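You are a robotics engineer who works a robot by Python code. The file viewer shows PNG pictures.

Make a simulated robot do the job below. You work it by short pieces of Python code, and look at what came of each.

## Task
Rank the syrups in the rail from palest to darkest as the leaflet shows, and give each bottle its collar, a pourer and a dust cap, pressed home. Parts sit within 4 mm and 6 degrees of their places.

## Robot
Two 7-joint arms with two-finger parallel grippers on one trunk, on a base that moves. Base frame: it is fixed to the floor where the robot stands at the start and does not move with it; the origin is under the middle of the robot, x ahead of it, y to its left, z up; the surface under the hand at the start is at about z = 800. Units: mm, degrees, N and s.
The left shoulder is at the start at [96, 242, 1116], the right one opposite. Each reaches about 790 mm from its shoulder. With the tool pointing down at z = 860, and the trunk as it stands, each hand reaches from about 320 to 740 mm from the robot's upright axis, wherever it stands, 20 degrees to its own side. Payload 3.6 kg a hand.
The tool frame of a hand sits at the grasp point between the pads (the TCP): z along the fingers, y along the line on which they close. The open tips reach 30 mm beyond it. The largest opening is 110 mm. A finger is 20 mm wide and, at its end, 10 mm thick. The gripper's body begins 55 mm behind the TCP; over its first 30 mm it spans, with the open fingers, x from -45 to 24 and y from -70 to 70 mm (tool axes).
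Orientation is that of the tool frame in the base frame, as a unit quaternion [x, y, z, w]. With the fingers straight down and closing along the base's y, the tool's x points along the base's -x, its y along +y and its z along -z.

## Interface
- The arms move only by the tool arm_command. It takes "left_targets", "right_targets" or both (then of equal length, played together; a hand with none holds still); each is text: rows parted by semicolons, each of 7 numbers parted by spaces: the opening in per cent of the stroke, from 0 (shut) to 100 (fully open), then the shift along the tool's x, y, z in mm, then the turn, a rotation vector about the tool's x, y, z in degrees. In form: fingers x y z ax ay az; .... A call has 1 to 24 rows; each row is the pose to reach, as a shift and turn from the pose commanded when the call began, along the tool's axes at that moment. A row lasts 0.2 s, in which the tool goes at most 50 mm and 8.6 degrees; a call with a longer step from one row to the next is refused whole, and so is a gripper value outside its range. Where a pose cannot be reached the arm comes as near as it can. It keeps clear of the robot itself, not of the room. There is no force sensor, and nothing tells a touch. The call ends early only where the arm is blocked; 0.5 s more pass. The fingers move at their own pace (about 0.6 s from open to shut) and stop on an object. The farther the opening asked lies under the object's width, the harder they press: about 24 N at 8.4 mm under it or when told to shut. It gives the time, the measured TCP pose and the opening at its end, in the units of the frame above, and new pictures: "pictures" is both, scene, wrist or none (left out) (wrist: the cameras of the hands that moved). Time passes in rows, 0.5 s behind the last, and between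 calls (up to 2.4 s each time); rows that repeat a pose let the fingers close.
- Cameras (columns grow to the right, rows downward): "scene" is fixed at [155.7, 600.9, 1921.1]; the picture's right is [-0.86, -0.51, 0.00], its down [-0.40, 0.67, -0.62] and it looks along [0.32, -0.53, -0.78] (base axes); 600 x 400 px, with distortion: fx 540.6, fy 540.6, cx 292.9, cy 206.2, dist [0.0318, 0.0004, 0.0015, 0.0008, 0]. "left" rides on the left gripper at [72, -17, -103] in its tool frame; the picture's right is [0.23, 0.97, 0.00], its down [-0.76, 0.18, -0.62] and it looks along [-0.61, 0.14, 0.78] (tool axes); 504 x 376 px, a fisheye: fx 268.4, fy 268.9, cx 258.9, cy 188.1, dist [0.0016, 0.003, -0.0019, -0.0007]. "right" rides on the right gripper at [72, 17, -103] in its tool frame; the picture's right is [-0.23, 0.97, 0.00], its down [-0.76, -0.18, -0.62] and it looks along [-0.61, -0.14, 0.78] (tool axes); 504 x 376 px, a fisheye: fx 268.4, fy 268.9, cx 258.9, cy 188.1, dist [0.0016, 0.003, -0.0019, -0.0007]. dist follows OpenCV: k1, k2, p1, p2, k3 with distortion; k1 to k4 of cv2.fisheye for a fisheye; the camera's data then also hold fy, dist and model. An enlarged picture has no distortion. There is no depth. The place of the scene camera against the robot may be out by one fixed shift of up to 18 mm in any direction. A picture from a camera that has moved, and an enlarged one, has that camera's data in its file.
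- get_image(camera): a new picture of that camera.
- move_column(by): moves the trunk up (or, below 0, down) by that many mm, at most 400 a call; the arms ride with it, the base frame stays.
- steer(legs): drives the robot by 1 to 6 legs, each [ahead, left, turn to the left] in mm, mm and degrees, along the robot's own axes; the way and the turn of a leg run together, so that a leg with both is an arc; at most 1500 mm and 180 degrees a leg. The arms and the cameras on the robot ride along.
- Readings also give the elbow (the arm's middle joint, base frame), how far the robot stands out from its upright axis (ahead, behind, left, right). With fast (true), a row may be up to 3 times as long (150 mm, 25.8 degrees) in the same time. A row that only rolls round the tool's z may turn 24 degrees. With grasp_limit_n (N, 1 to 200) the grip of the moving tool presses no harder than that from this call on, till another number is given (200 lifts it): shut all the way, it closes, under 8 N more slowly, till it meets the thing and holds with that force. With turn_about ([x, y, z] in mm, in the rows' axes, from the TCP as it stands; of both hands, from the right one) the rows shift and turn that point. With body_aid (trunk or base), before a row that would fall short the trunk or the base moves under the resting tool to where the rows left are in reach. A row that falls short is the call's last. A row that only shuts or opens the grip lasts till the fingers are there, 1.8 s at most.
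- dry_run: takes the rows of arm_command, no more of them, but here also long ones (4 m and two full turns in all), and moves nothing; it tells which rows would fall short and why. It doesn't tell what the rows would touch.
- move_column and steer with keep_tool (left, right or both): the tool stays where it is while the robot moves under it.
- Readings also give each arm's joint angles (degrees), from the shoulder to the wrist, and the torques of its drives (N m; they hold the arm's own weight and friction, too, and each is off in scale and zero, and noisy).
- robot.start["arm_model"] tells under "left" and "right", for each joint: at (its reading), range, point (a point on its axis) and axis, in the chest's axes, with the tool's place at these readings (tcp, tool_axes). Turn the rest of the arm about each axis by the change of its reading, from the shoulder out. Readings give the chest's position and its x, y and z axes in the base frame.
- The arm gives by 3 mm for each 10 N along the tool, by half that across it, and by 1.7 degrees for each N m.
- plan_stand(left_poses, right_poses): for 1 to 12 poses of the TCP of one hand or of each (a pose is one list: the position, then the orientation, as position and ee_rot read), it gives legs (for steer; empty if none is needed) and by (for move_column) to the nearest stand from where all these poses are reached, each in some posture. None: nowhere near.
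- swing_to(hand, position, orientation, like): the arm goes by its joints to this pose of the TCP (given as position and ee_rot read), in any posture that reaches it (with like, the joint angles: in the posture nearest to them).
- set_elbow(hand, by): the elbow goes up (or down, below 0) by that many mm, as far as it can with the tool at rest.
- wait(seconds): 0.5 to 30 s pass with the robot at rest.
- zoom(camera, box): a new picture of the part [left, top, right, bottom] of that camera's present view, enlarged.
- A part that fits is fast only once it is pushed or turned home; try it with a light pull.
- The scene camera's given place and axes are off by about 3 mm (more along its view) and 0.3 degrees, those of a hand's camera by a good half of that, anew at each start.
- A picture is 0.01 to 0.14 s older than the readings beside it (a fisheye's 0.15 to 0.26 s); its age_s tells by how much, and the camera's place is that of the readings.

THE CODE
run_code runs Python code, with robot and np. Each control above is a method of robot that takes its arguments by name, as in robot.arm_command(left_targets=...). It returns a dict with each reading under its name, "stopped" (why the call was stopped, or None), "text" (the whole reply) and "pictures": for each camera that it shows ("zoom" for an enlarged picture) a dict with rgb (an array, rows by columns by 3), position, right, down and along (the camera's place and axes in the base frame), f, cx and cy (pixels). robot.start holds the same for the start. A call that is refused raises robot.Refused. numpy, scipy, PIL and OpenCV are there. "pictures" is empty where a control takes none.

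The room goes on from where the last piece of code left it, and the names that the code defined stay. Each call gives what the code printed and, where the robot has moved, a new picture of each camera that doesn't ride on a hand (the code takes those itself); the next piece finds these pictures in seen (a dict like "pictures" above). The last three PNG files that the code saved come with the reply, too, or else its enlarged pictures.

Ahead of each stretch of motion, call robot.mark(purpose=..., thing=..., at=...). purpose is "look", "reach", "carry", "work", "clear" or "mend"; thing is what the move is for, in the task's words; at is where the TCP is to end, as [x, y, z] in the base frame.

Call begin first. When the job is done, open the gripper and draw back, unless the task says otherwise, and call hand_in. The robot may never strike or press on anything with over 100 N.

Request:
begin()

```text
The code runs in /workdir/runs/start0.
time: 0.0
left_position: [410.2, 37.1, 1128.9]
left_ee_rot: [-0.001, 1.0, 0.0, 0.0]
left_finger_gap: 110.2
left_joint angles: [144.5, 18.6, -100.8, 101.4, 162.8, -105.1, 110.8]
left_joint torques: [11.83, 1.62, 5.81, -3.11, 0.07, 0.02, -0.04]
left_elbow: [325.5, 314.7, 1316.6]
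right_position: [427.6, -377.0, 1088.9]
right_ee_rot: [0.0, 1.0, 0.0, 0.0]
right_finger_gap: 110.1
right_joint angles: [126.3, 72.3, -87.3, 110.1, 163.8, -144.6, 98.5]
right_joint torques: [9.04, -4.64, 7.7, -1.9, -0.04, 0.19, -0.04]
right_elbow: [207.2, -527.9, 1167.5]
trunk travel left (down, up): [-233.0, 530.0]
robot x, y, heading: [3.0, -0.8, 0.1]
stands out: [480.0, 281.0, 373.0, 596.0]
chest position: [78.3, -1.0, 1119.5]
chest axes: [[0.9768, 0.0, -0.2143], [0.0, 1.0, 0.0002], [0.2143, -0.0002, 0.9768]]
at 0 s; pictures: scene
```

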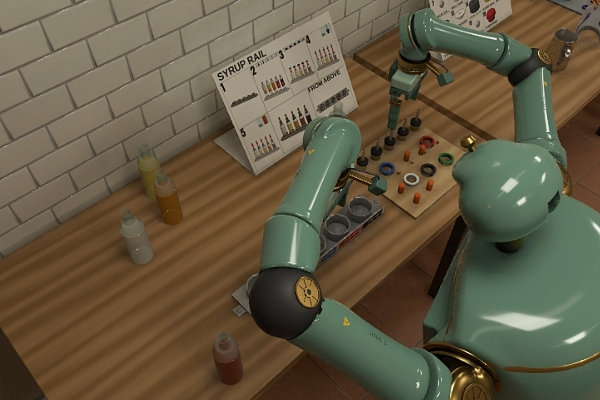

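```python
from PIL import Image
import json
print({k:(v if k not in('pictures','text') else None) for k,v in robot.start.items()})
def save(p,name,scale=1):
    im=Image.fromarray(np.asarray(p['rgb']).astype(np.uint8))
    if scale!=1: im=im.resize((int(im.width*scale),int(im.height*scale)),Image.LANCZOS)
    im.save(name)
r=robot.zoom(camera='scene',box=[200,0,380,180]); z=r['pictures']['zoom']; print({k:v for k,v in z.items() if k!='rgb'}, z['rgb'].shape); save(z,'z1.png')
l=robot.get_image(camera='left'); print(l['pictures'].keys()); save(l['pictures']['left'],'l.png',2)
rr=robot.get_image(camera='right'); save(rr['pictures']['right'],'r.png',2)
print({k:v for k,v in l['pictures']['left'].items() if k!='rgb'})
```

```text
{'stopped': None, 'text': None, 'time': 0.0, 'left_position': [410.2, 37.1, 1128.9], 'left_ee_rot': [-0.001, 1.0, 0.0, 0.0], 'left_finger_gap': 110.2, 'left_joint angles': [144.5, 18.6, -100.8, 101.4, 162.8, -105.1, 110.8], 'left_joint torques': [11.83, 1.62, 5.81, -3.11, 0.07, 0.02, -0.04], 'left_elbow': [325.5, 314.7, 1316.6], 'right_position': [427.6, -377.0, 1088.9], 'right_ee_rot': [0.0, 1.0, 0.0, 0.0], 'right_finger_gap': 110.1, 'right_joint angles': [126.3, 72.3, -87.3, 110.1, 163.8, -144.6, 98.5], 'right_joint torques': [9.04, -4.64, 7.7, -1.9, -0.04, 0.19, -0.04], 'right_elbow': [207.2, -527.9, 1167.5], 'trunk travel left (down, up)': [-233.0, 530.0], 'robot x, y, heading': [3.0, -0.8, 0.1], 'stands out': [480.0, 281.0, 373.0, 596.0], 'chest position': [78.3, -1.0, 1119.5], 'chest axes': [[0.9768, 0.0, -0.2143], [0.0, 1.0, 0.0002], [0.2143, -0.0002, 0.9768]], 'pictures': None, 'arm_model': {'left': {'at': [144.49, 18.64, -100.84, 101.38, 162.77, -105.05, 110.82], 'range': [[-66.0, 170.0], [-23.0, 147.0], [-147.0, 147.0], [2.0, 144.0], [-164.0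, 164.0], [-164.0, 164.0], [-172.0, 172.0]], 'point': [[19.3, 173.9, 0.1], [19.3, 241.9, 0.1], [70.8, 271.8, 72.3], [200.7, 314.5, 245.1], [238.7, 228.4, 267.3], [281.8, 37.4, 265.6], [293.6, 37.4, 211.9]], 'axis': [[0.0, -1.0, 0.0002], [-0.8143, 0.0001, 0.5804], [-0.55, -0.3197, -0.7716], [0.7649, 0.1781, -0.619], [-0.2202, 0.9754, 0.0084], [-0.8981, 0.3073, 0.3148], [-0.2146, -0.0001, 0.9767]], 'slides': [False, False, False, False, False, False, False], 'tcp': [322.6, 37.4, 80.0], 'tool_axes': [[-0.9767, -0.0006, -0.2146], [-0.0006, 1.0, -0.0001], [0.2146, 0.0001, -0.9767]]}, 'right': {'at': [126.29, 72.26, -87.3, 110.08, 163.83, -144.61, 98.49], 'range': [[-66.0, 170.0], [-23.0, 147.0], [-147.0, 147.0], [2.0, 144.0], [-164.0, 164.0], [-164.0, 164.0], [-172.0, 172.0]], 'point': [[19.3, -173.5, 0.2], [19.3, -241.5, 0.2], [42.3, -330.7, 17.1], [117.4, -529.8, 74.1], [187.7, -496.4, 131.4], [307.1, -376.4, 229.9], [318.9, -376.4, 176.2]], 'axis': [[0.0, -1.0, 0.0002], [0.5923, -0.0001, -0.8057], [0.2454, -0.9524, 0.1806], [-0.6278, -0.0142, 0.7783], [0.6095, 0.6129, 0.5029], [0.9437, 0.1278, -0.305], [0.2144, -0.0011, -0.9767]], 'slides': [False, False, False, False, False, False, False], 'tcp': [347.8, -376.6, 44.3], 'tool_axes': [[-0.9767, -0.0007, -0.2144], [-0.0004, 1.0, -0.0012], [0.2144, -0.0011, -0.9767]]}}}
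{'position': array([ 155.7,  600.9, 1921.1]), 'right': array([-0.8573, -0.5149,  0.    ]), 'down': array([-0.4027,  0.6706, -0.623 ]), 'along': array([ 0.3208, -0.5341, -0.7822]), 'f': 1192.2, 'cx': 306.4, 'cy': 453.4, 'age_s': 0.089} (396, 600, 3)
dict_keys(['left'])
{'position': array([ 338.7,   19.6, 1231.3]), 'right': array([-2.280e-01,  9.737e-01,  8.000e-04]), 'down': array([0.7613, 0.1778, 0.6235]), 'along': array([ 0.6069,  0.1428, -0.7818]), 'f': 268.4, 'cx': 258.9, 'cy': 188.1, 'fy': 268.9, 'dist': array([ 0.0016,  0.003 , -0.0019, -0.0007]), 'model': 'fisheye', 'age_s': 0.255}
at 0 s; pictures: z1.png, l.png, r.png
```

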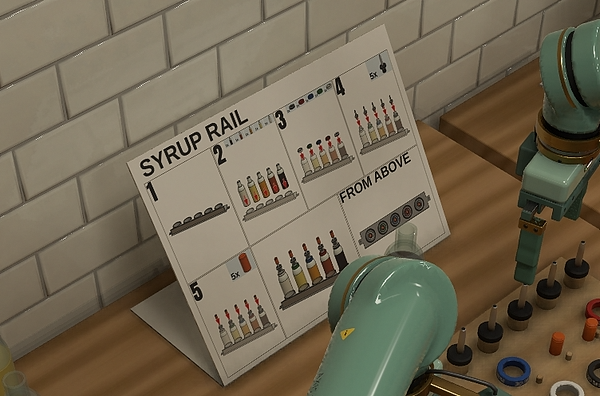

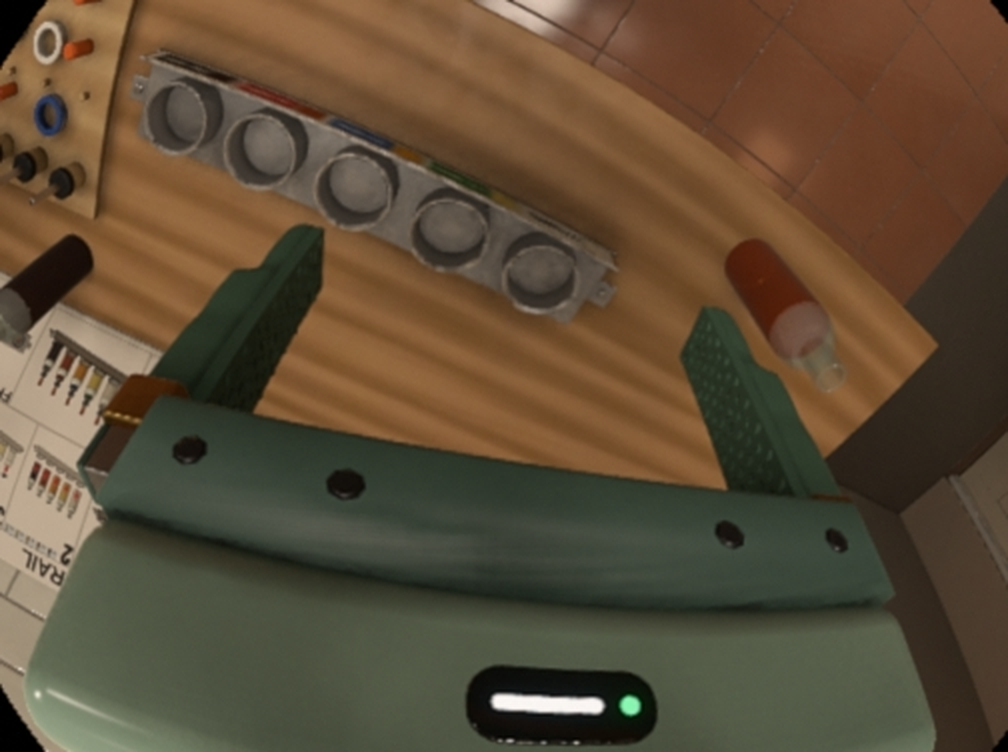

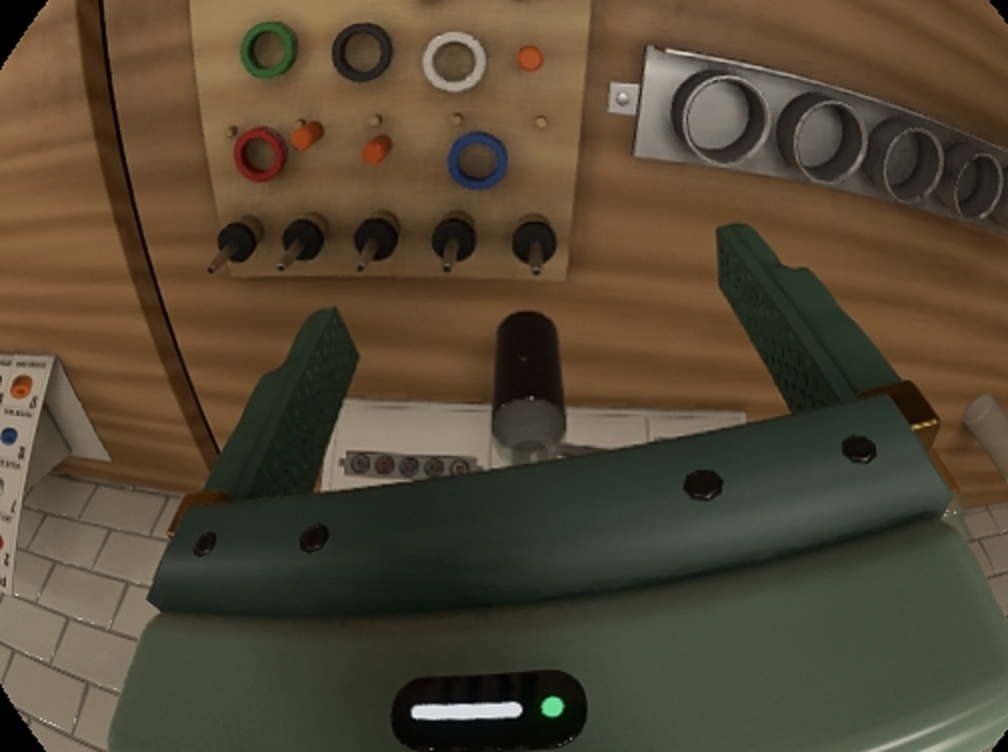

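```python
def zoom(cam,box,name,scale=1):
    r=robot.zoom(camera=cam,box=box); z=r['pictures']['zoom']; save(z,name,scale); return z
zoom('scene',[240,30,315,105],'z1.png',2)
zoom('scene',[260,80,360,146],'z2.png',2)
zoom('scene',[290,20,350,80],'z3.png',2)
```

```text
at 0 s; pictures: z1.png, z2.png, z3.png
```

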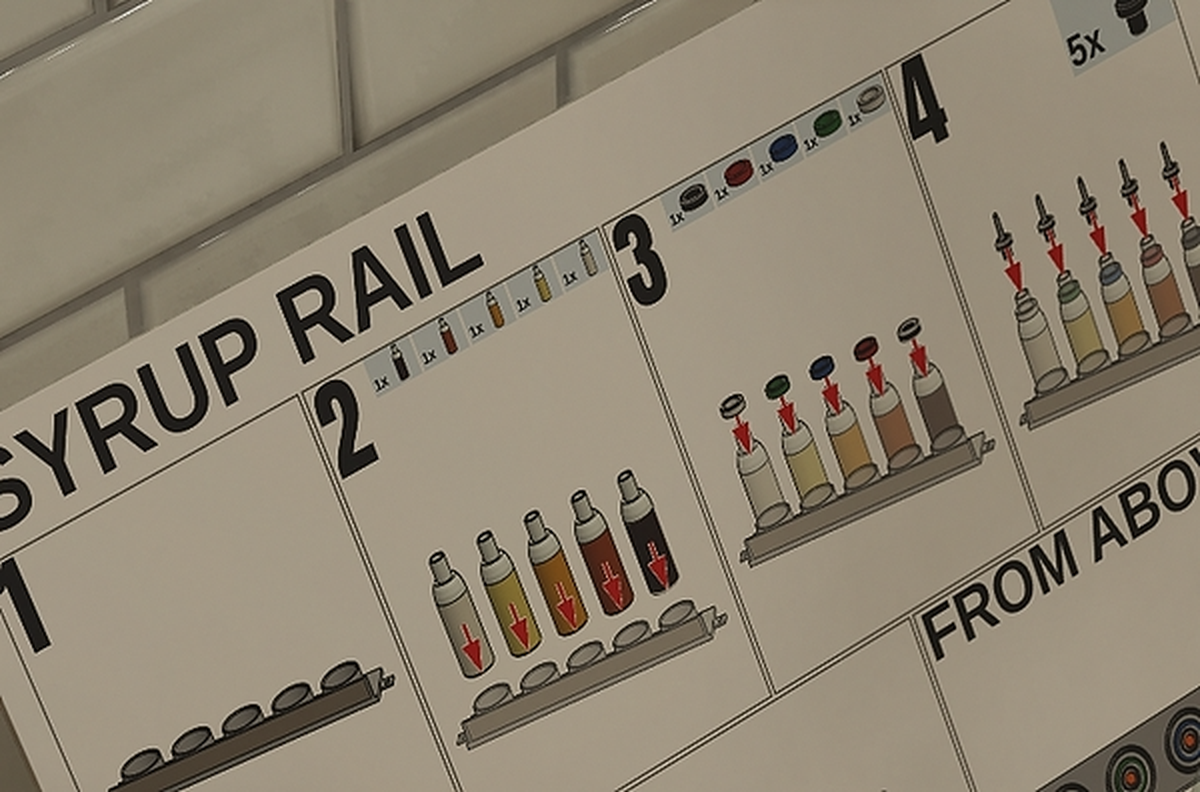

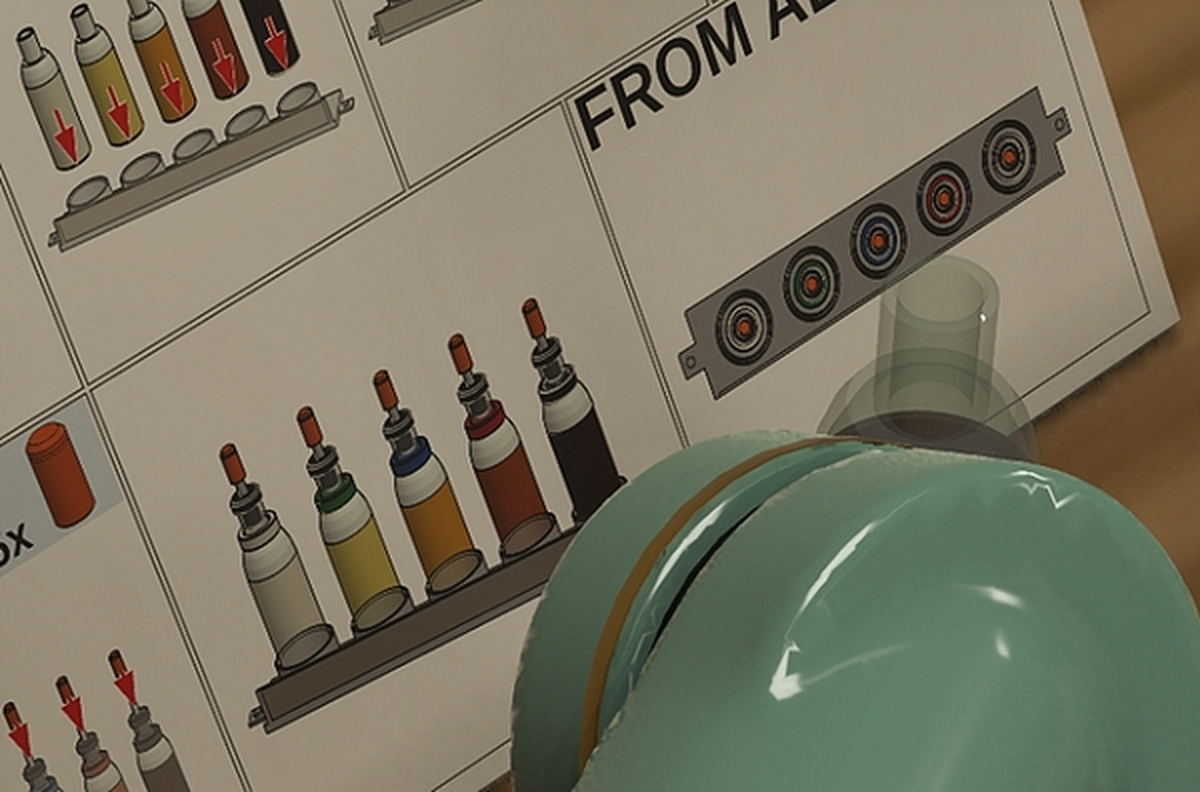

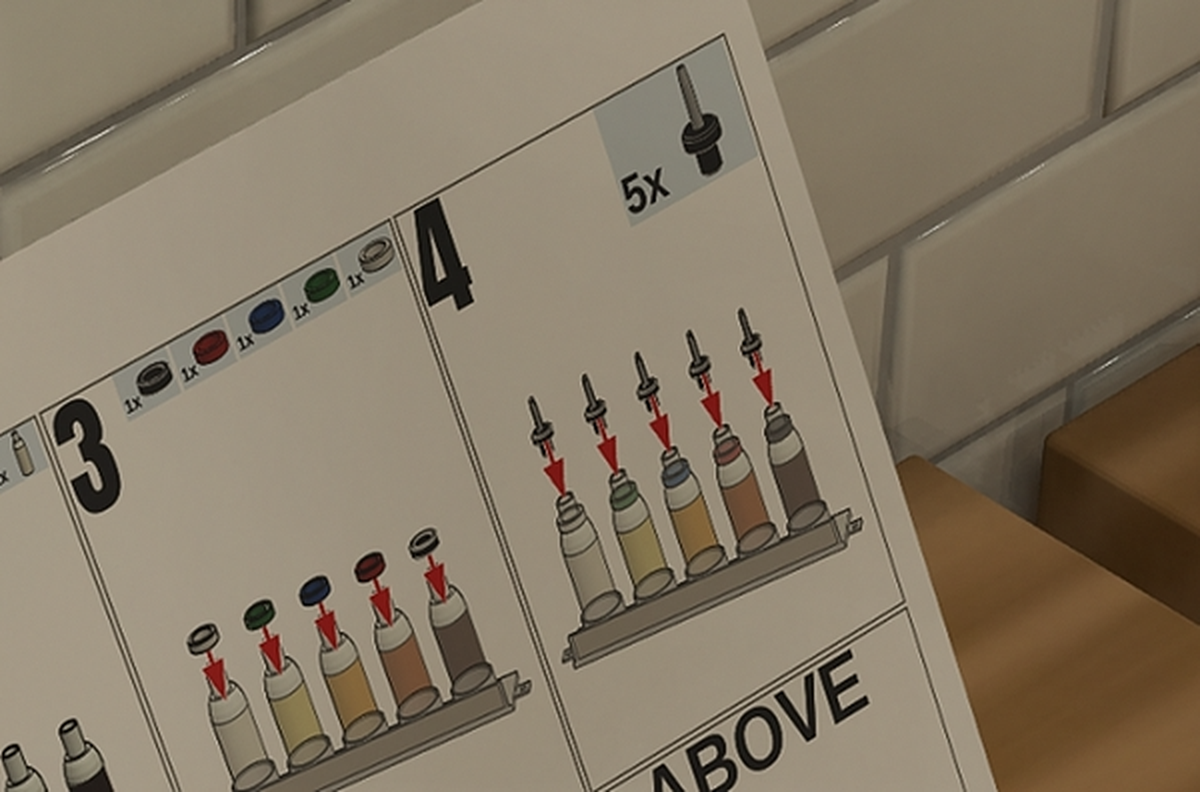

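```python
Z={}
Z['parts']=zoom('scene',[345,110,475,220],'z1.png',2)
Z['bott']=zoom('scene',[90,135,230,275],'z2.png',2)
Z['rail']=zoom('scene',[290,180,400,270],'z3.png',2)
```

```text
at 0 s; pictures: z1.png, z2.png, z3.png
```

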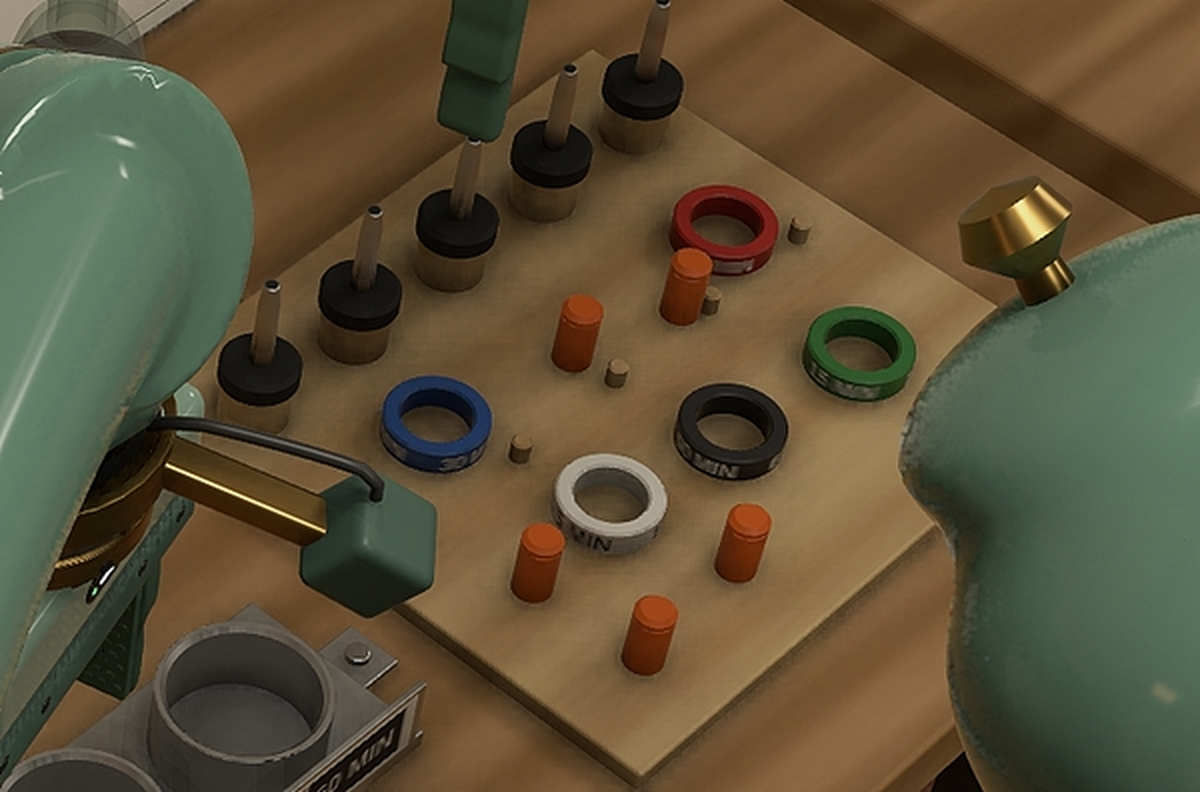

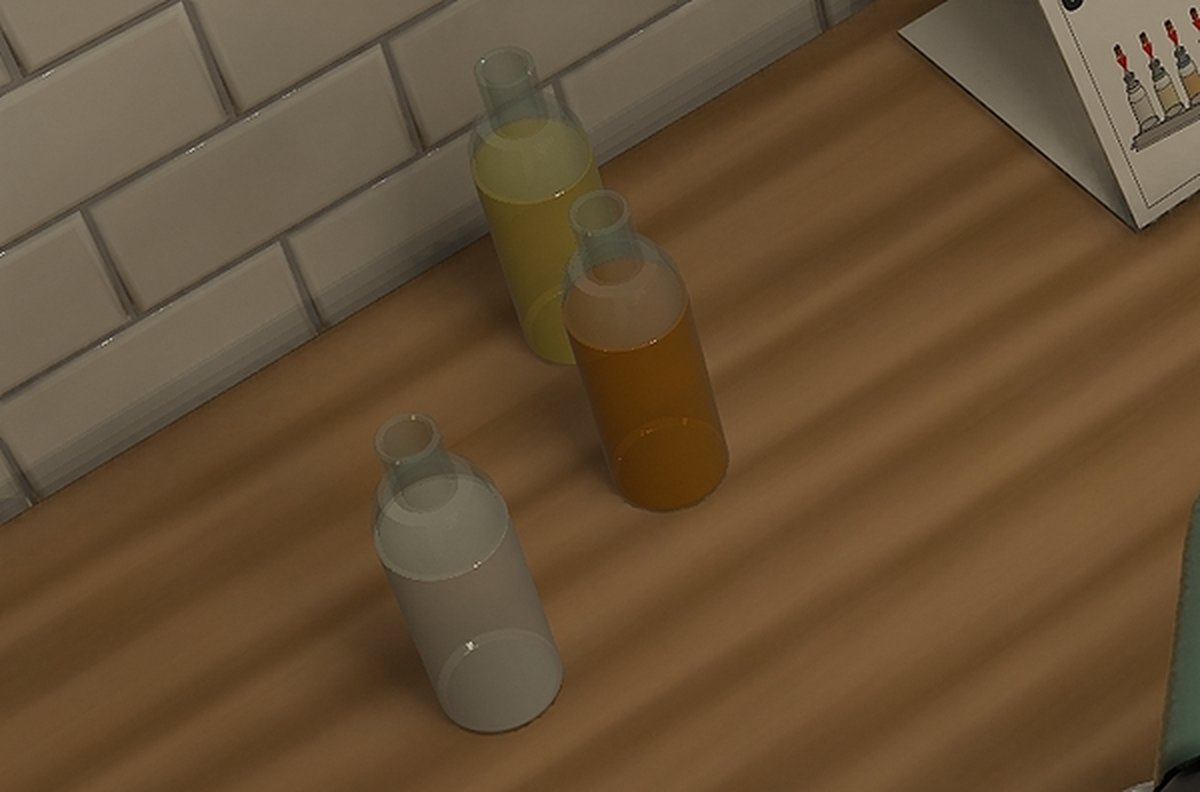

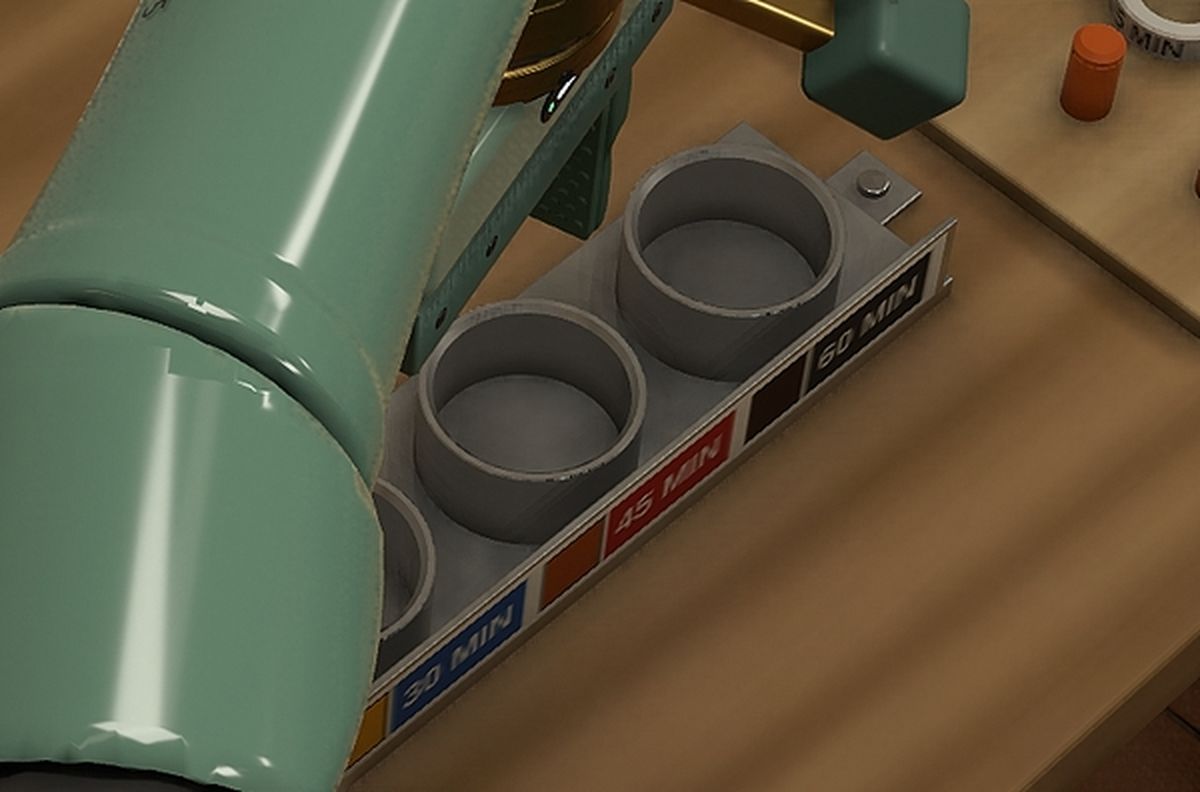

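```python
Z['red']=zoom('scene',[180,270,300,400],'z1.png',2)
Z['p5']=zoom('scene',[230,105,310,175],'z2.png',2)
Z['r1']=zoom('right',[80,0,320,160],'z3.png',2)
```

```text
at 0 s; pictures: z1.png, z2.png, z3.png
```

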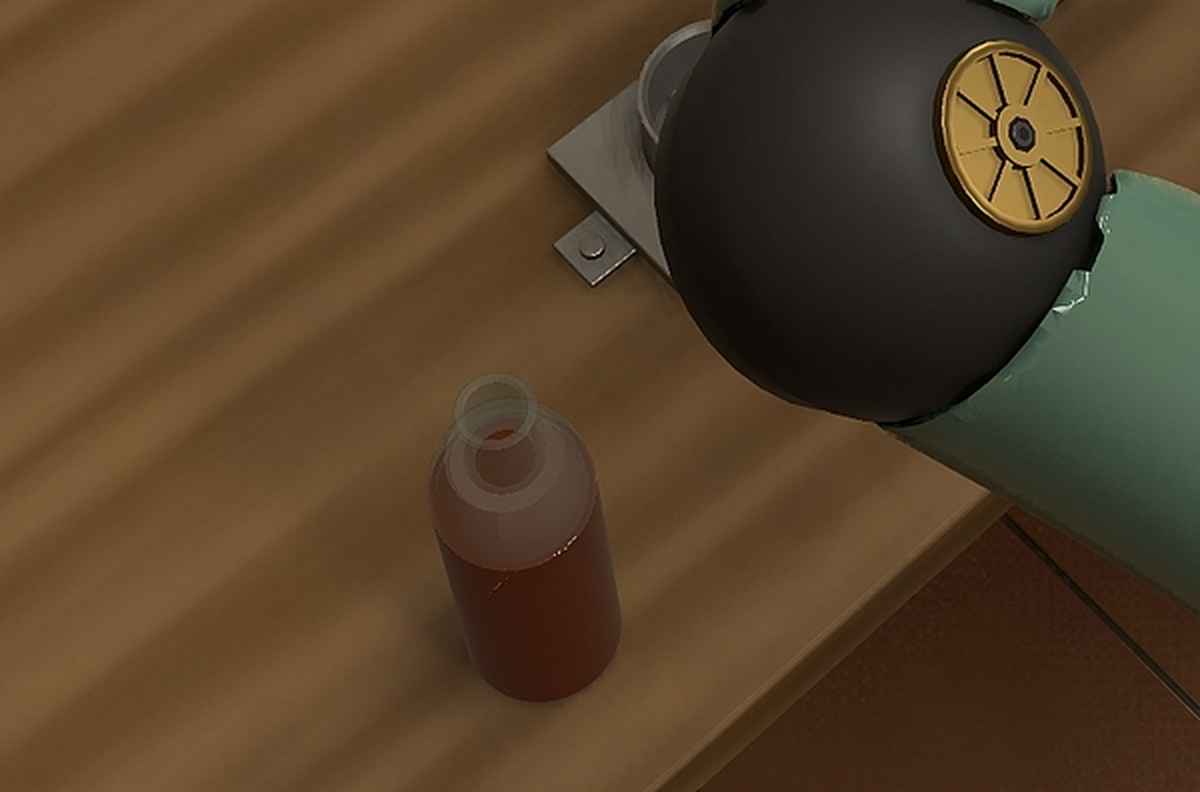

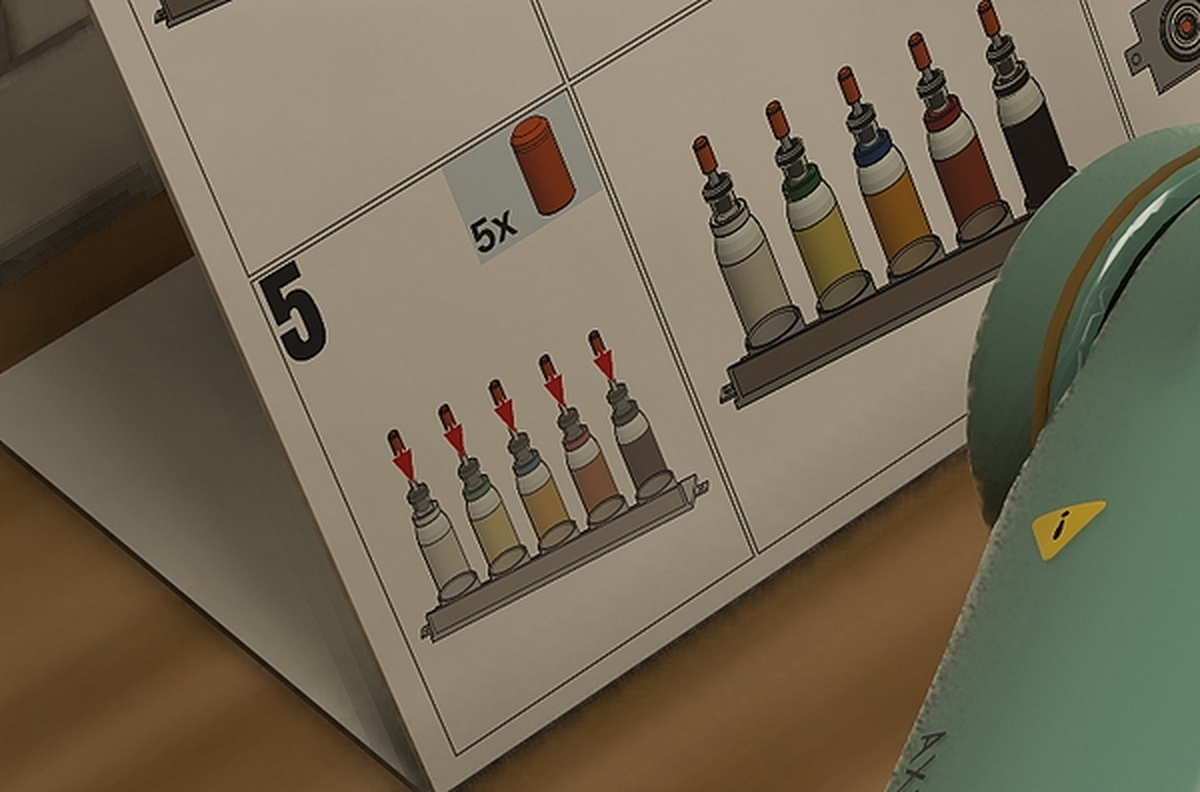

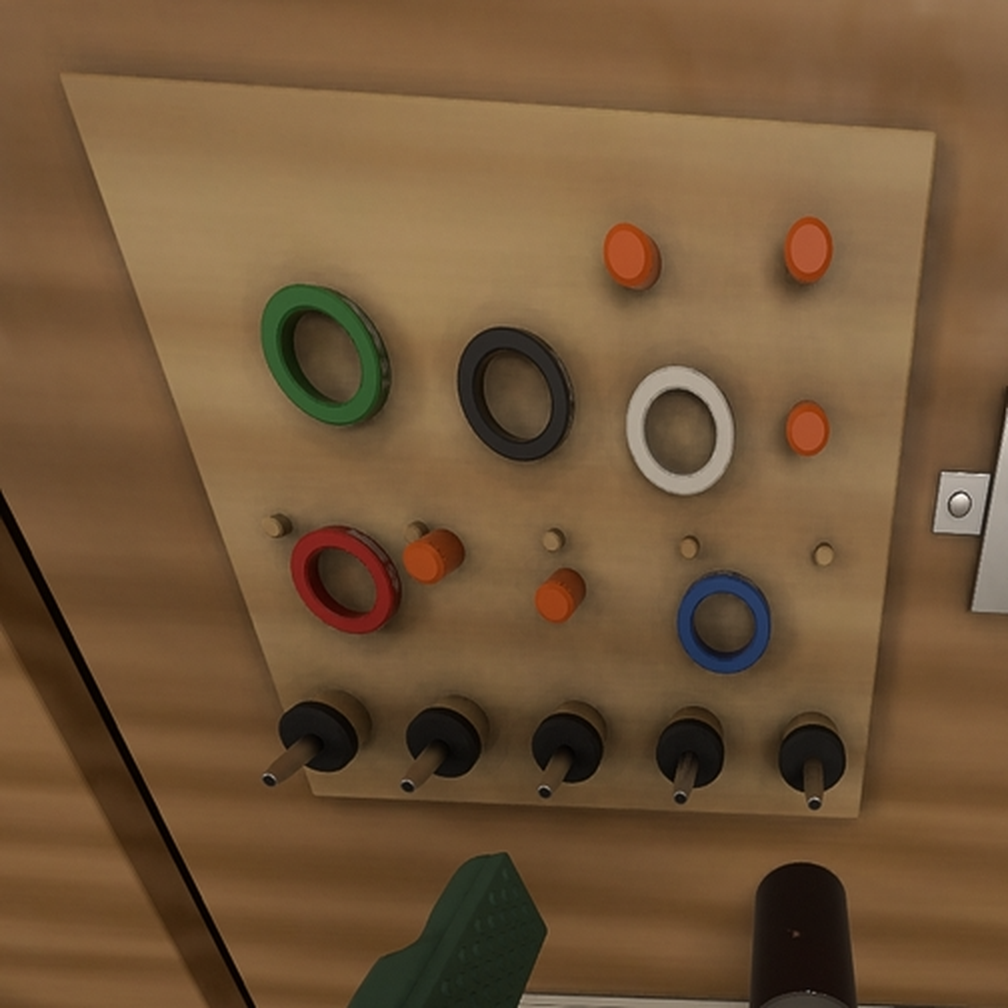

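```python
import cv2
from scipy.spatial.transform import Rotation as Rot
from scipy.optimize import least_squares
def camR(p):
    R=np.stack([p['right'],p['down'],p['along']],1).astype(float)
    u,s,vt=np.linalg.svd(R); return u@vt
def proj(p,P):
    P=np.atleast_2d(np.asarray(P,float)); X=(P-p['position'])@camR(p)
    f=p['f']; fy=p.get('fy',f); d=p.get('dist',None)
    if p.get('model')=='fisheye':
        r=np.hypot(X[:,0],X[:,1]); th=np.arctan2(r,X[:,2])
        td=th*(1+d[0]*th**2+d[1]*th**4+d[2]*th**6+d[3]*th**8)
        s=td/np.maximum(r,1e-9); x=X[:,0]*s; y=X[:,1]*s
    else:
        x=X[:,0]/X[:,2]; y=X[:,1]/X[:,2]
        if d is not None:
            r2=x*x+y*y; k=1+d[0]*r2+d[1]*r2**2+d[4]*r2**3
            x,y=x*k+2*d[2]*x*y+d[3]*(r2+2*x*x), y*k+d[2]*(r2+2*y*y)+2*d[3]*x*y
    return np.stack([f*x+p['cx'],fy*y+p['cy']],1)
def ray(p,u,v):
    f=p['f']; fy=p.get('fy',f); d=p.get('dist',None)
    x=(u-p['cx'])/f; y=(v-p['cy'])/fy
    if p.get('model')=='fisheye':
        td=np.hypot(x,y); th=td
        for i in range(10): th=td/(1+d[0]*th**2+d[1]*th**4+d[2]*th**6+d[3]*th**8)
        v=np.array([x/td*np.sin(th),y/td*np.sin(th),np.cos(th)])
    else:
        if d is not None:
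            x,y=cv2.undistortPoints(np.array([[[x,y]]],float),np.eye(3),np.array(d,float))[0,0]
        v=np.array([x,y,1.]); v/=np.linalg.norm(v)
    return camR(p)@v
def s2(u,v,s=2): return ((u+.5)/s-.5,(v+.5)/s-.5)
def onz(p,u,v,z,s=2):
    d=ray(p,*s2(u,v,s)); return p['position']+d*(z-p['position'][2])/d[2]
def tri(obs,s=2):
    A=np.zeros((3,3)); b=np.zeros(3); L=[]
    for p,u,v in obs:
        d=ray(p,*s2(u,v,s)); M=np.eye(3)-np.outer(d,d); A+=M; b+=M@p['position']; L.append((M,p['position']))
    X=np.linalg.solve(A,b); return X.round(1),[round(float(np.linalg.norm(M@(X-c))),1) for M,c in L]
np.set_printoptions(suppress=True,precision=2,linewidth=150)
L0=l['pictures']['left']; R0=rr['pictures']['right']; S0=robot.start['pictures']['scene']
print({k:v for k,v in S0.items() if k!='rgb'})
print({k:v for k,v in Z['r1'].items() if k!='rgb'})
Z['l1']=zoom('left',[50,0,210,140],'z1.png',2)
Z['l2']=zoom('left',[170,50,330,190],'z2.png',2)
Z['r2']=zoom('right',[290,0,450,130],'z3.png',2)
```

```text
{'position': array([ 155.7,  600.9, 1921.1]), 'right': array([-0.86, -0.51,  0.  ]), 'down': array([-0.4 ,  0.67, -0.62]), 'along': array([ 0.32, -0.53, -0.78]), 'f': 540.6, 'cx': 292.9, 'cy': 206.2, 'fy': 540.6, 'dist': array([0.03, 0.  , 0.  , 0.  , 0.  ]), 'model': 'radial', 'age_s': 0.089}
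{'position': array([ 356.4, -359.9, 1190.4]), 'right': array([ 0.23,  0.97, -0.  ]), 'down': array([ 0.76, -0.18,  0.62]), 'along': array([ 0.61, -0.14, -0.78]), 'f': 395.7, 'cx': 393.1, 'cy': 479.3, 'age_s': 0.224}
at 0 s; pictures: z1.png, z2.png, z3.png
```

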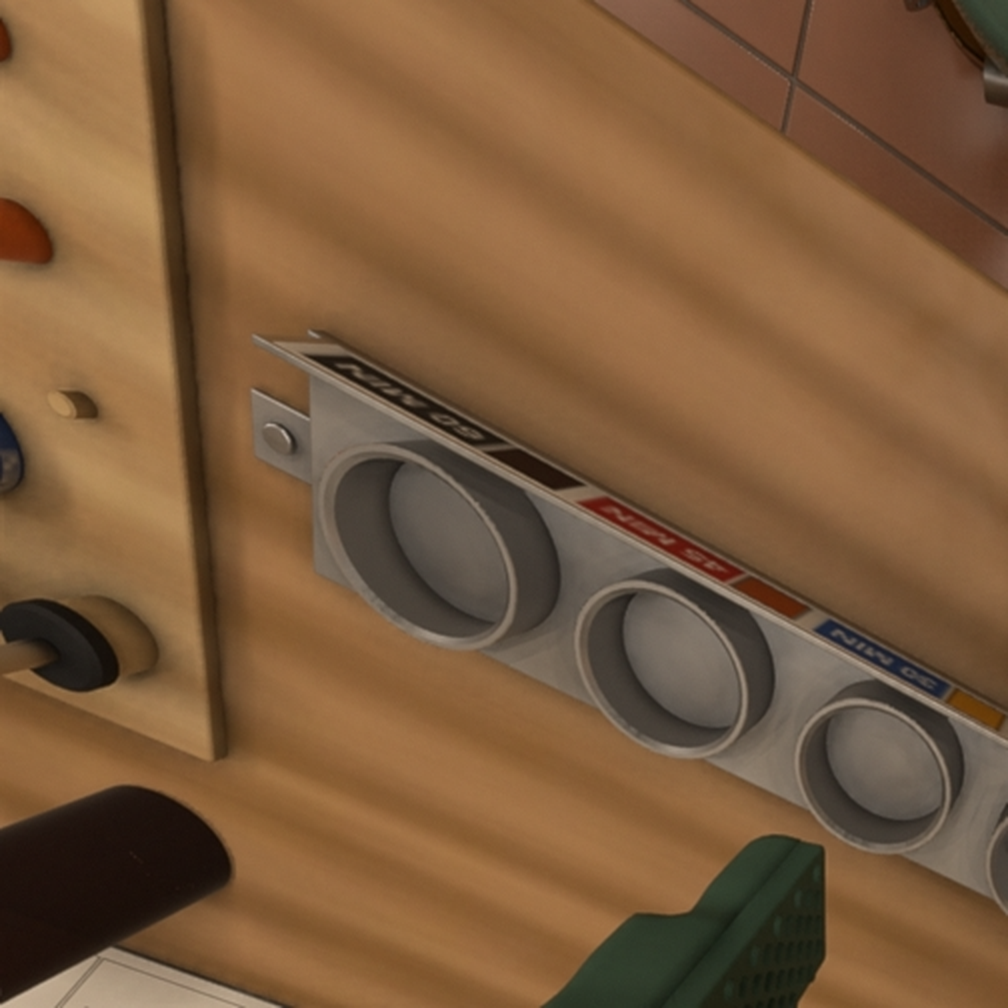

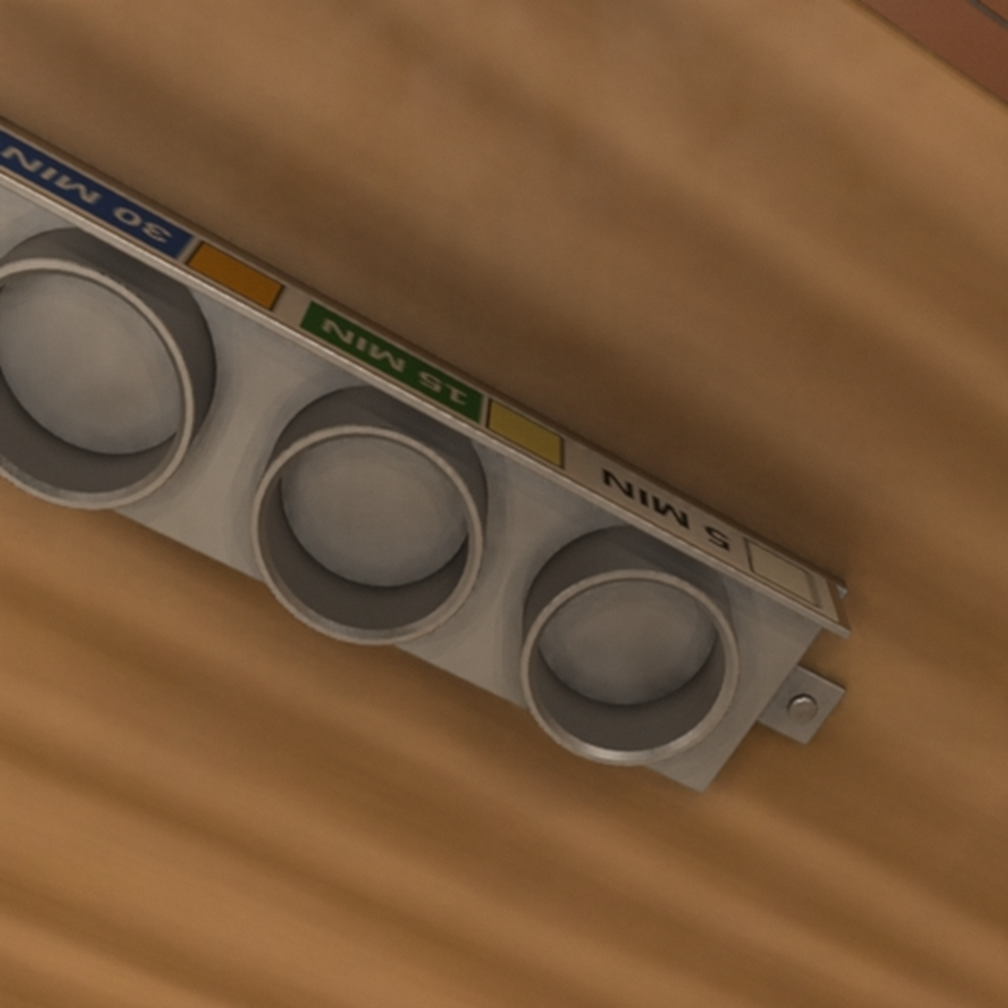

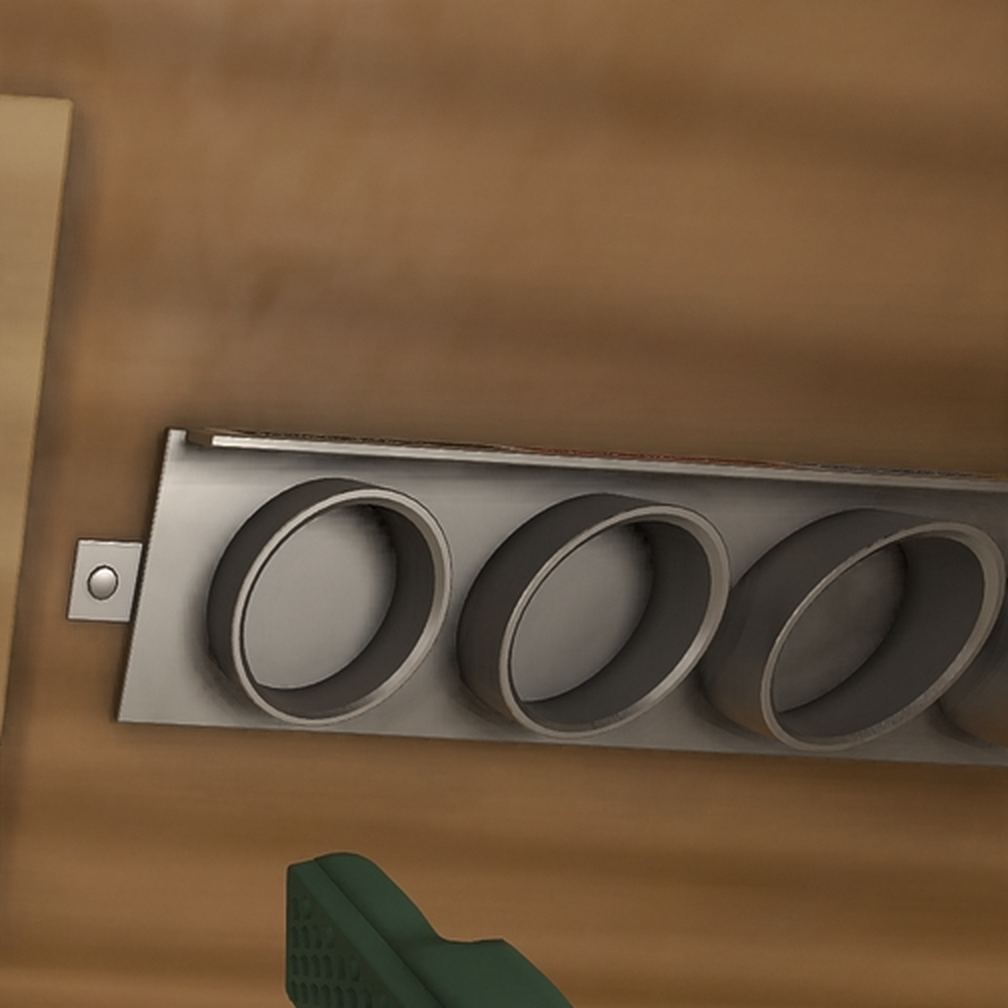

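```python
F={'scrR':[('l1',277,437),('r2',102,582),('rail',873,182),('r1',959,503)],
'scrL':[('l2',803,707),('red',592,246)],
'cFR':[('l1',315,571),('r2',119,720),('rail',743,123)],
'cFL':[('l2',704,792),('red',548,151)],
'bFL':[('l1',215,759),('r1',858,817)],
'peg5':[('l1',64,404),('r1',823,554)],
'peg4':[('parts',520,443),('r1',689,547)],'peg3':[('parts',617,367),('r1',553,540)],'peg1':[('parts',800,223),('r1',272,526)],
'p1':[('parts',272,286),('r1',814,802)],'p2':[('parts',375,212),('r1',681,797)],'p3':[('parts',475,142),('r1',545,792)],'p4':[('parts',570,70),('r1',408,786)],'p5':[('parts',663,3),('r1',268,779)],
'c1':[('parts',542,540),('r1',807,428)],'c2':[('parts',655,613),('r1',808,248)],'c3':[('parts',749,520),('r1',627,255)],'c4':[('parts',582,310),('r1',556,599)],'c5':[('parts',691,265),('r1',426,560)],
'blue':[('parts',437,413),('r1',724,625)],'white':[('parts',611,494),('r1',679,430)],'black':[('parts',733,421),('r1',512,394)],'green':[('parts',861,343),('r1',321,354)],'redc':[('parts',725,221),('r1',342,581)],
'bFR':[('parts',592,50),('r1',313,795)],'bNL':[('parts',640,776),('r1',935,131)],
}
for k,o in F.items(): print(k,tri([(Z[a],u,v) for a,u,v in o]))
camof={'l1':'L','l2':'L','r1':'R','r2':'R','rail':'S','red':'S','parts':'S','bott':'S'}
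def adj(p,x):
    q=dict(p); R=Rot.from_rotvec(np.radians(x[3:6])).as_matrix()@camR(p)
    q['position']=p['position']+x[:3]; q['right'],q['down'],q['along']=R.T; return q
keys=list(F); X0=np.array([tri([(Z[a],u,v) for a,u,v in F[k]])[0] for k in keys])
def res(x):
    c={'S':x[:6],'L':x[6:12],'R':x[12:18]}; P=x[18:].reshape(-1,3); r=[]
    for k,Pk in zip(keys,P):
        for a,u,v in F[k]: r+=list((proj(adj(Z[a],c[camof[a]]),Pk)[0]-s2(u,v))/0.7)
    r+=list(x[:3]/10)+list(x[3:6]/.2)+list(x[6:9]/1.2)+list(x[9:12]/.15)+list(x[12:15]/1.2)+list(x[15:18]/.15)
    return np.array(r)
s=least_squares(res,np.r_[np.zeros(18),X0.ravel()]); print(s.x[:18].reshape(3,6),s.cost)
for k,P in zip(keys,s.x[18:].reshape(-1,3)): print(k,P)
CS,CL,CR=s.x[:18].reshape(3,6)
```

```text
scrR (array([ 432. , -301.1,  799.9]), [5.1, 1.1, 6.0, 1.5])
scrL (array([568.5, 156.7, 788.4]), [1.0, 1.0])
cFR (array([ 476.5, -299.8,  802.5]), [5.5, 1.3, 5.6])
cFL (array([605.8, 132.9, 791.8]), [0.0, 0.0])
bFL (array([ 564.7, -369.3,  809.6]), [0.4, 0.4])
peg5 (array([ 433.4, -362.2,  819.4]), [0.6, 0.6])
peg4 (array([ 422.8, -419.2,  803.3]), [2.8, 2.8])
peg3 (array([ 406.7, -476.7,  802.9]), [2.8, 2.8])
peg1 (array([ 374.9, -594.9,  799.2]), [3.9, 3.9])
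p1 (array([ 522.6, -386.1,  866.9]), [0.7, 0.7])
p2 (array([ 507.3, -444.3,  864.9]), [0.4, 0.4])
p3 (array([ 492.7, -505.3,  859.7]), [0.1, 0.1])
p4 (array([ 478.5, -568.5,  854.3]), [0.5, 0.5])
p5 (array([ 465.5, -640.6,  840.6]), [1.0, 1.0])
c1 (array([ 390.2, -359. ,  825.4]), [3.1, 3.1])
c2 (array([ 340.1, -347.5,  826.5]), [3.4, 3.4])
c3 (array([ 327.8, -408.3,  826.1]), [3.5, 3.5])
c4 (array([ 426.3, -479.2,  822. ]), [2.8, 2.8])
c5 (array([ 399.7, -527.5,  819.4]), [3.0, 3.0])
blue (array([ 456.4, -412.8,  807.6]), [2.1, 2.1])
white (array([ 380.8, -409.2,  808.2]), [3.3, 3.3])
black (array([ 355. , -469.1,  808.4]), [3.7, 3.7])
green (array([ 327.3, -533.1,  810.5]), [4.1, 4.1])
redc (array([ 401.4, -577.5,  800.8]), [3.3, 3.3])
bFR (array([ 501.1, -677.2,  770.5]), [0.1, 0.1])
bNL (array([ 319.3, -297.6,  798.6]), [3.6, 3.6])
[[-5.08 -8.65 -0.35 -0.14 -0.    0.06]
 [-0.26  0.25  0.21 -0.    0.   -0.02]
 [ 0.33 -0.12 -0.21  0.04  0.01 -0.06]] 7.136056541637437
scrR [ 429.64 -302.11  806.82]
scrL [558.76 151.76 805.24]
cFR [ 473.12 -300.77  809.56]
cFL [594.98 128.7  809.11]
bFL [ 564.4  -369.4   809.68]
peg5 [ 433.36 -362.12  819.35]
peg4 [ 417.64 -416.67  820.52]
peg3 [ 401.66 -471.    822.34]
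peg1 [ 370.43 -582.19  822.38]
p1 [ 514.42 -384.85  882.2 ]
p2 [ 498.37 -439.43  883.24]
p3 [ 482.62 -494.93  882.75]
p4 [ 466.82 -549.36  884.45]
p5 [ 451.1  -605.53  883.58]
c1 [ 386.36 -359.33  839.4 ]
c2 [ 337.66 -348.66  838.89]
c3 [ 325.66 -407.6   839.4 ]
c4 [ 420.26 -472.66  842.27]
c5 [ 394.4  -517.87  841.55]
blue [ 450.17 -410.35  825.01]
white [ 377.   -407.62  823.75]
black [ 351.82 -465.22  824.87]
green [ 324.9  -527.56  826.58]
redc [ 395.58 -563.81  826.12]
bFR [ 486.02 -645.1   812.28]
bNL [ 317.22 -300.11  809.9 ]
at 0 s; pictures: none, as the robot has not moved
```

```python
CC={'S':CS,'L':CL,'R':CR}
A={k:adj(Z[k],CC[camof[k]]) for k in camof}
def fitcirc(obs,z=None,r=None,x0=None):
    # obs: list of (pic,[(u,v)..]) on the same horizontal circle
    def f(x):
        zz=x[3] if z is None else z; rr=x[2] if r is None else r
        o=[]
        for p,pts in obs:
            for u,v in pts: P=onz(p,u,v,zz); o.append(np.hypot(P[0]-x[0],P[1]-x[1])-rr)
        return np.array(o)
    zz=z if z is not None else 840
    P=np.array([onz(p,u,v,zz) for p,pts in obs for u,v in pts]); m=P.mean(0)
    s=least_squares(f,[m[0],m[1],np.hypot(*(P[:,:2]-m[:2]).T).mean(),zz]); return s.x,np.abs(s.fun).max()
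cup5=[(A['l1'],[(322,500),(385,443),(470,487),(520,585),(468,650),(370,600)]),(A['r2'],[(232,635),(370,489),(451,580),(305,724),(270,548),(405,680)]),(A['rail'],[(622,225),(730,144),(846,235),(740,319)])]
print(fitcirc(cup5))
cup4=[(A['l1'],[(576,640),(637,578),(748,690),(697,757),(610,716),(716,617)]),(A['r2'],[(502,665),(662,506),(729,585),(570,738),(560,553),(680,680)]),(A['rail'],[(419,385),(527,299),(647,395),(540,481)])]
print(fitcirc(cup4))
cup3=[(A['l1'],[(795,760),(862,698),(953,785),(887,853)]),(A['r2'],[(761,695),(945,521),(999,580),(812,751)]),(A['l2'],[(50,258),(193,410),(80,507),(150,305)])]
print(fitcirc(cup3))
```

```text
(array([ 448.1 , -237.26,   32.12,  840.33]), np.float64(1.4256166388977647))
(array([ 470.73, -156.21,   31.94,  840.91]), np.float64(1.1712263309182305))
(array([494.39, -75.3 ,  32.02, 839.73]), np.float64(0.8102015951587376))
at 0 s; pictures: none, as the robot has not moved
```

```python
print(fitcirc([(A['l2'],[(252,525),(362,425),(487,545),(370,643),(288,450),(455,615)])],z=840))
print(fitcirc([(A['l2'],[(522,668),(637,570),(738,662),(622,765),(558,600),(706,735)])],z=840))
print('inner',fitcirc([(A['l2'],[(264,525),(362,434),(474,545),(370,630)])],z=840))
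print('floor cup2',[fitcirc([(A['l2'],[(281,495),(310,555),(385,586),(445,568),(467,525)])],z=zz) for zz in (804,808,812)])
Z['lred']=zoom('left',[345,105,445,205],'z1.png',2); camof['lred']='L'
Z['rdark']=zoom('right',[215,145,315,245],'z2.png',2); camof['rdark']='R'
Z['ldark']=zoom('left',[0,100,90,190],'z3.png',2); camof['ldark']='L'
A={k:adj(Z[k],CC[camof[k]]) for k in camof}
```

```text
(array([517.52,   6.71,  32.16, 840.  ]), np.float64(0.3374989735527336))
(array([541.13,  87.61,  31.88, 840.  ]), np.float64(0.44309745247958787))
inner (array([516.66,   6.42,  28.8 , 840.  ]), np.float64(0.20507544838643454))
floor cup2 [(array([520.98,   5.62,  28.23, 804.  ]), np.float64(0.8821379732574179)), (array([519.27,   5.75,  27.96, 808.  ]), np.float64(0.8738950040240354)), (array([517.57,   5.88,  27.7 , 812.  ]), np.float64(0.865638632977646))]
at 0 s; pictures: z1.png, z2.png, z3.png
```

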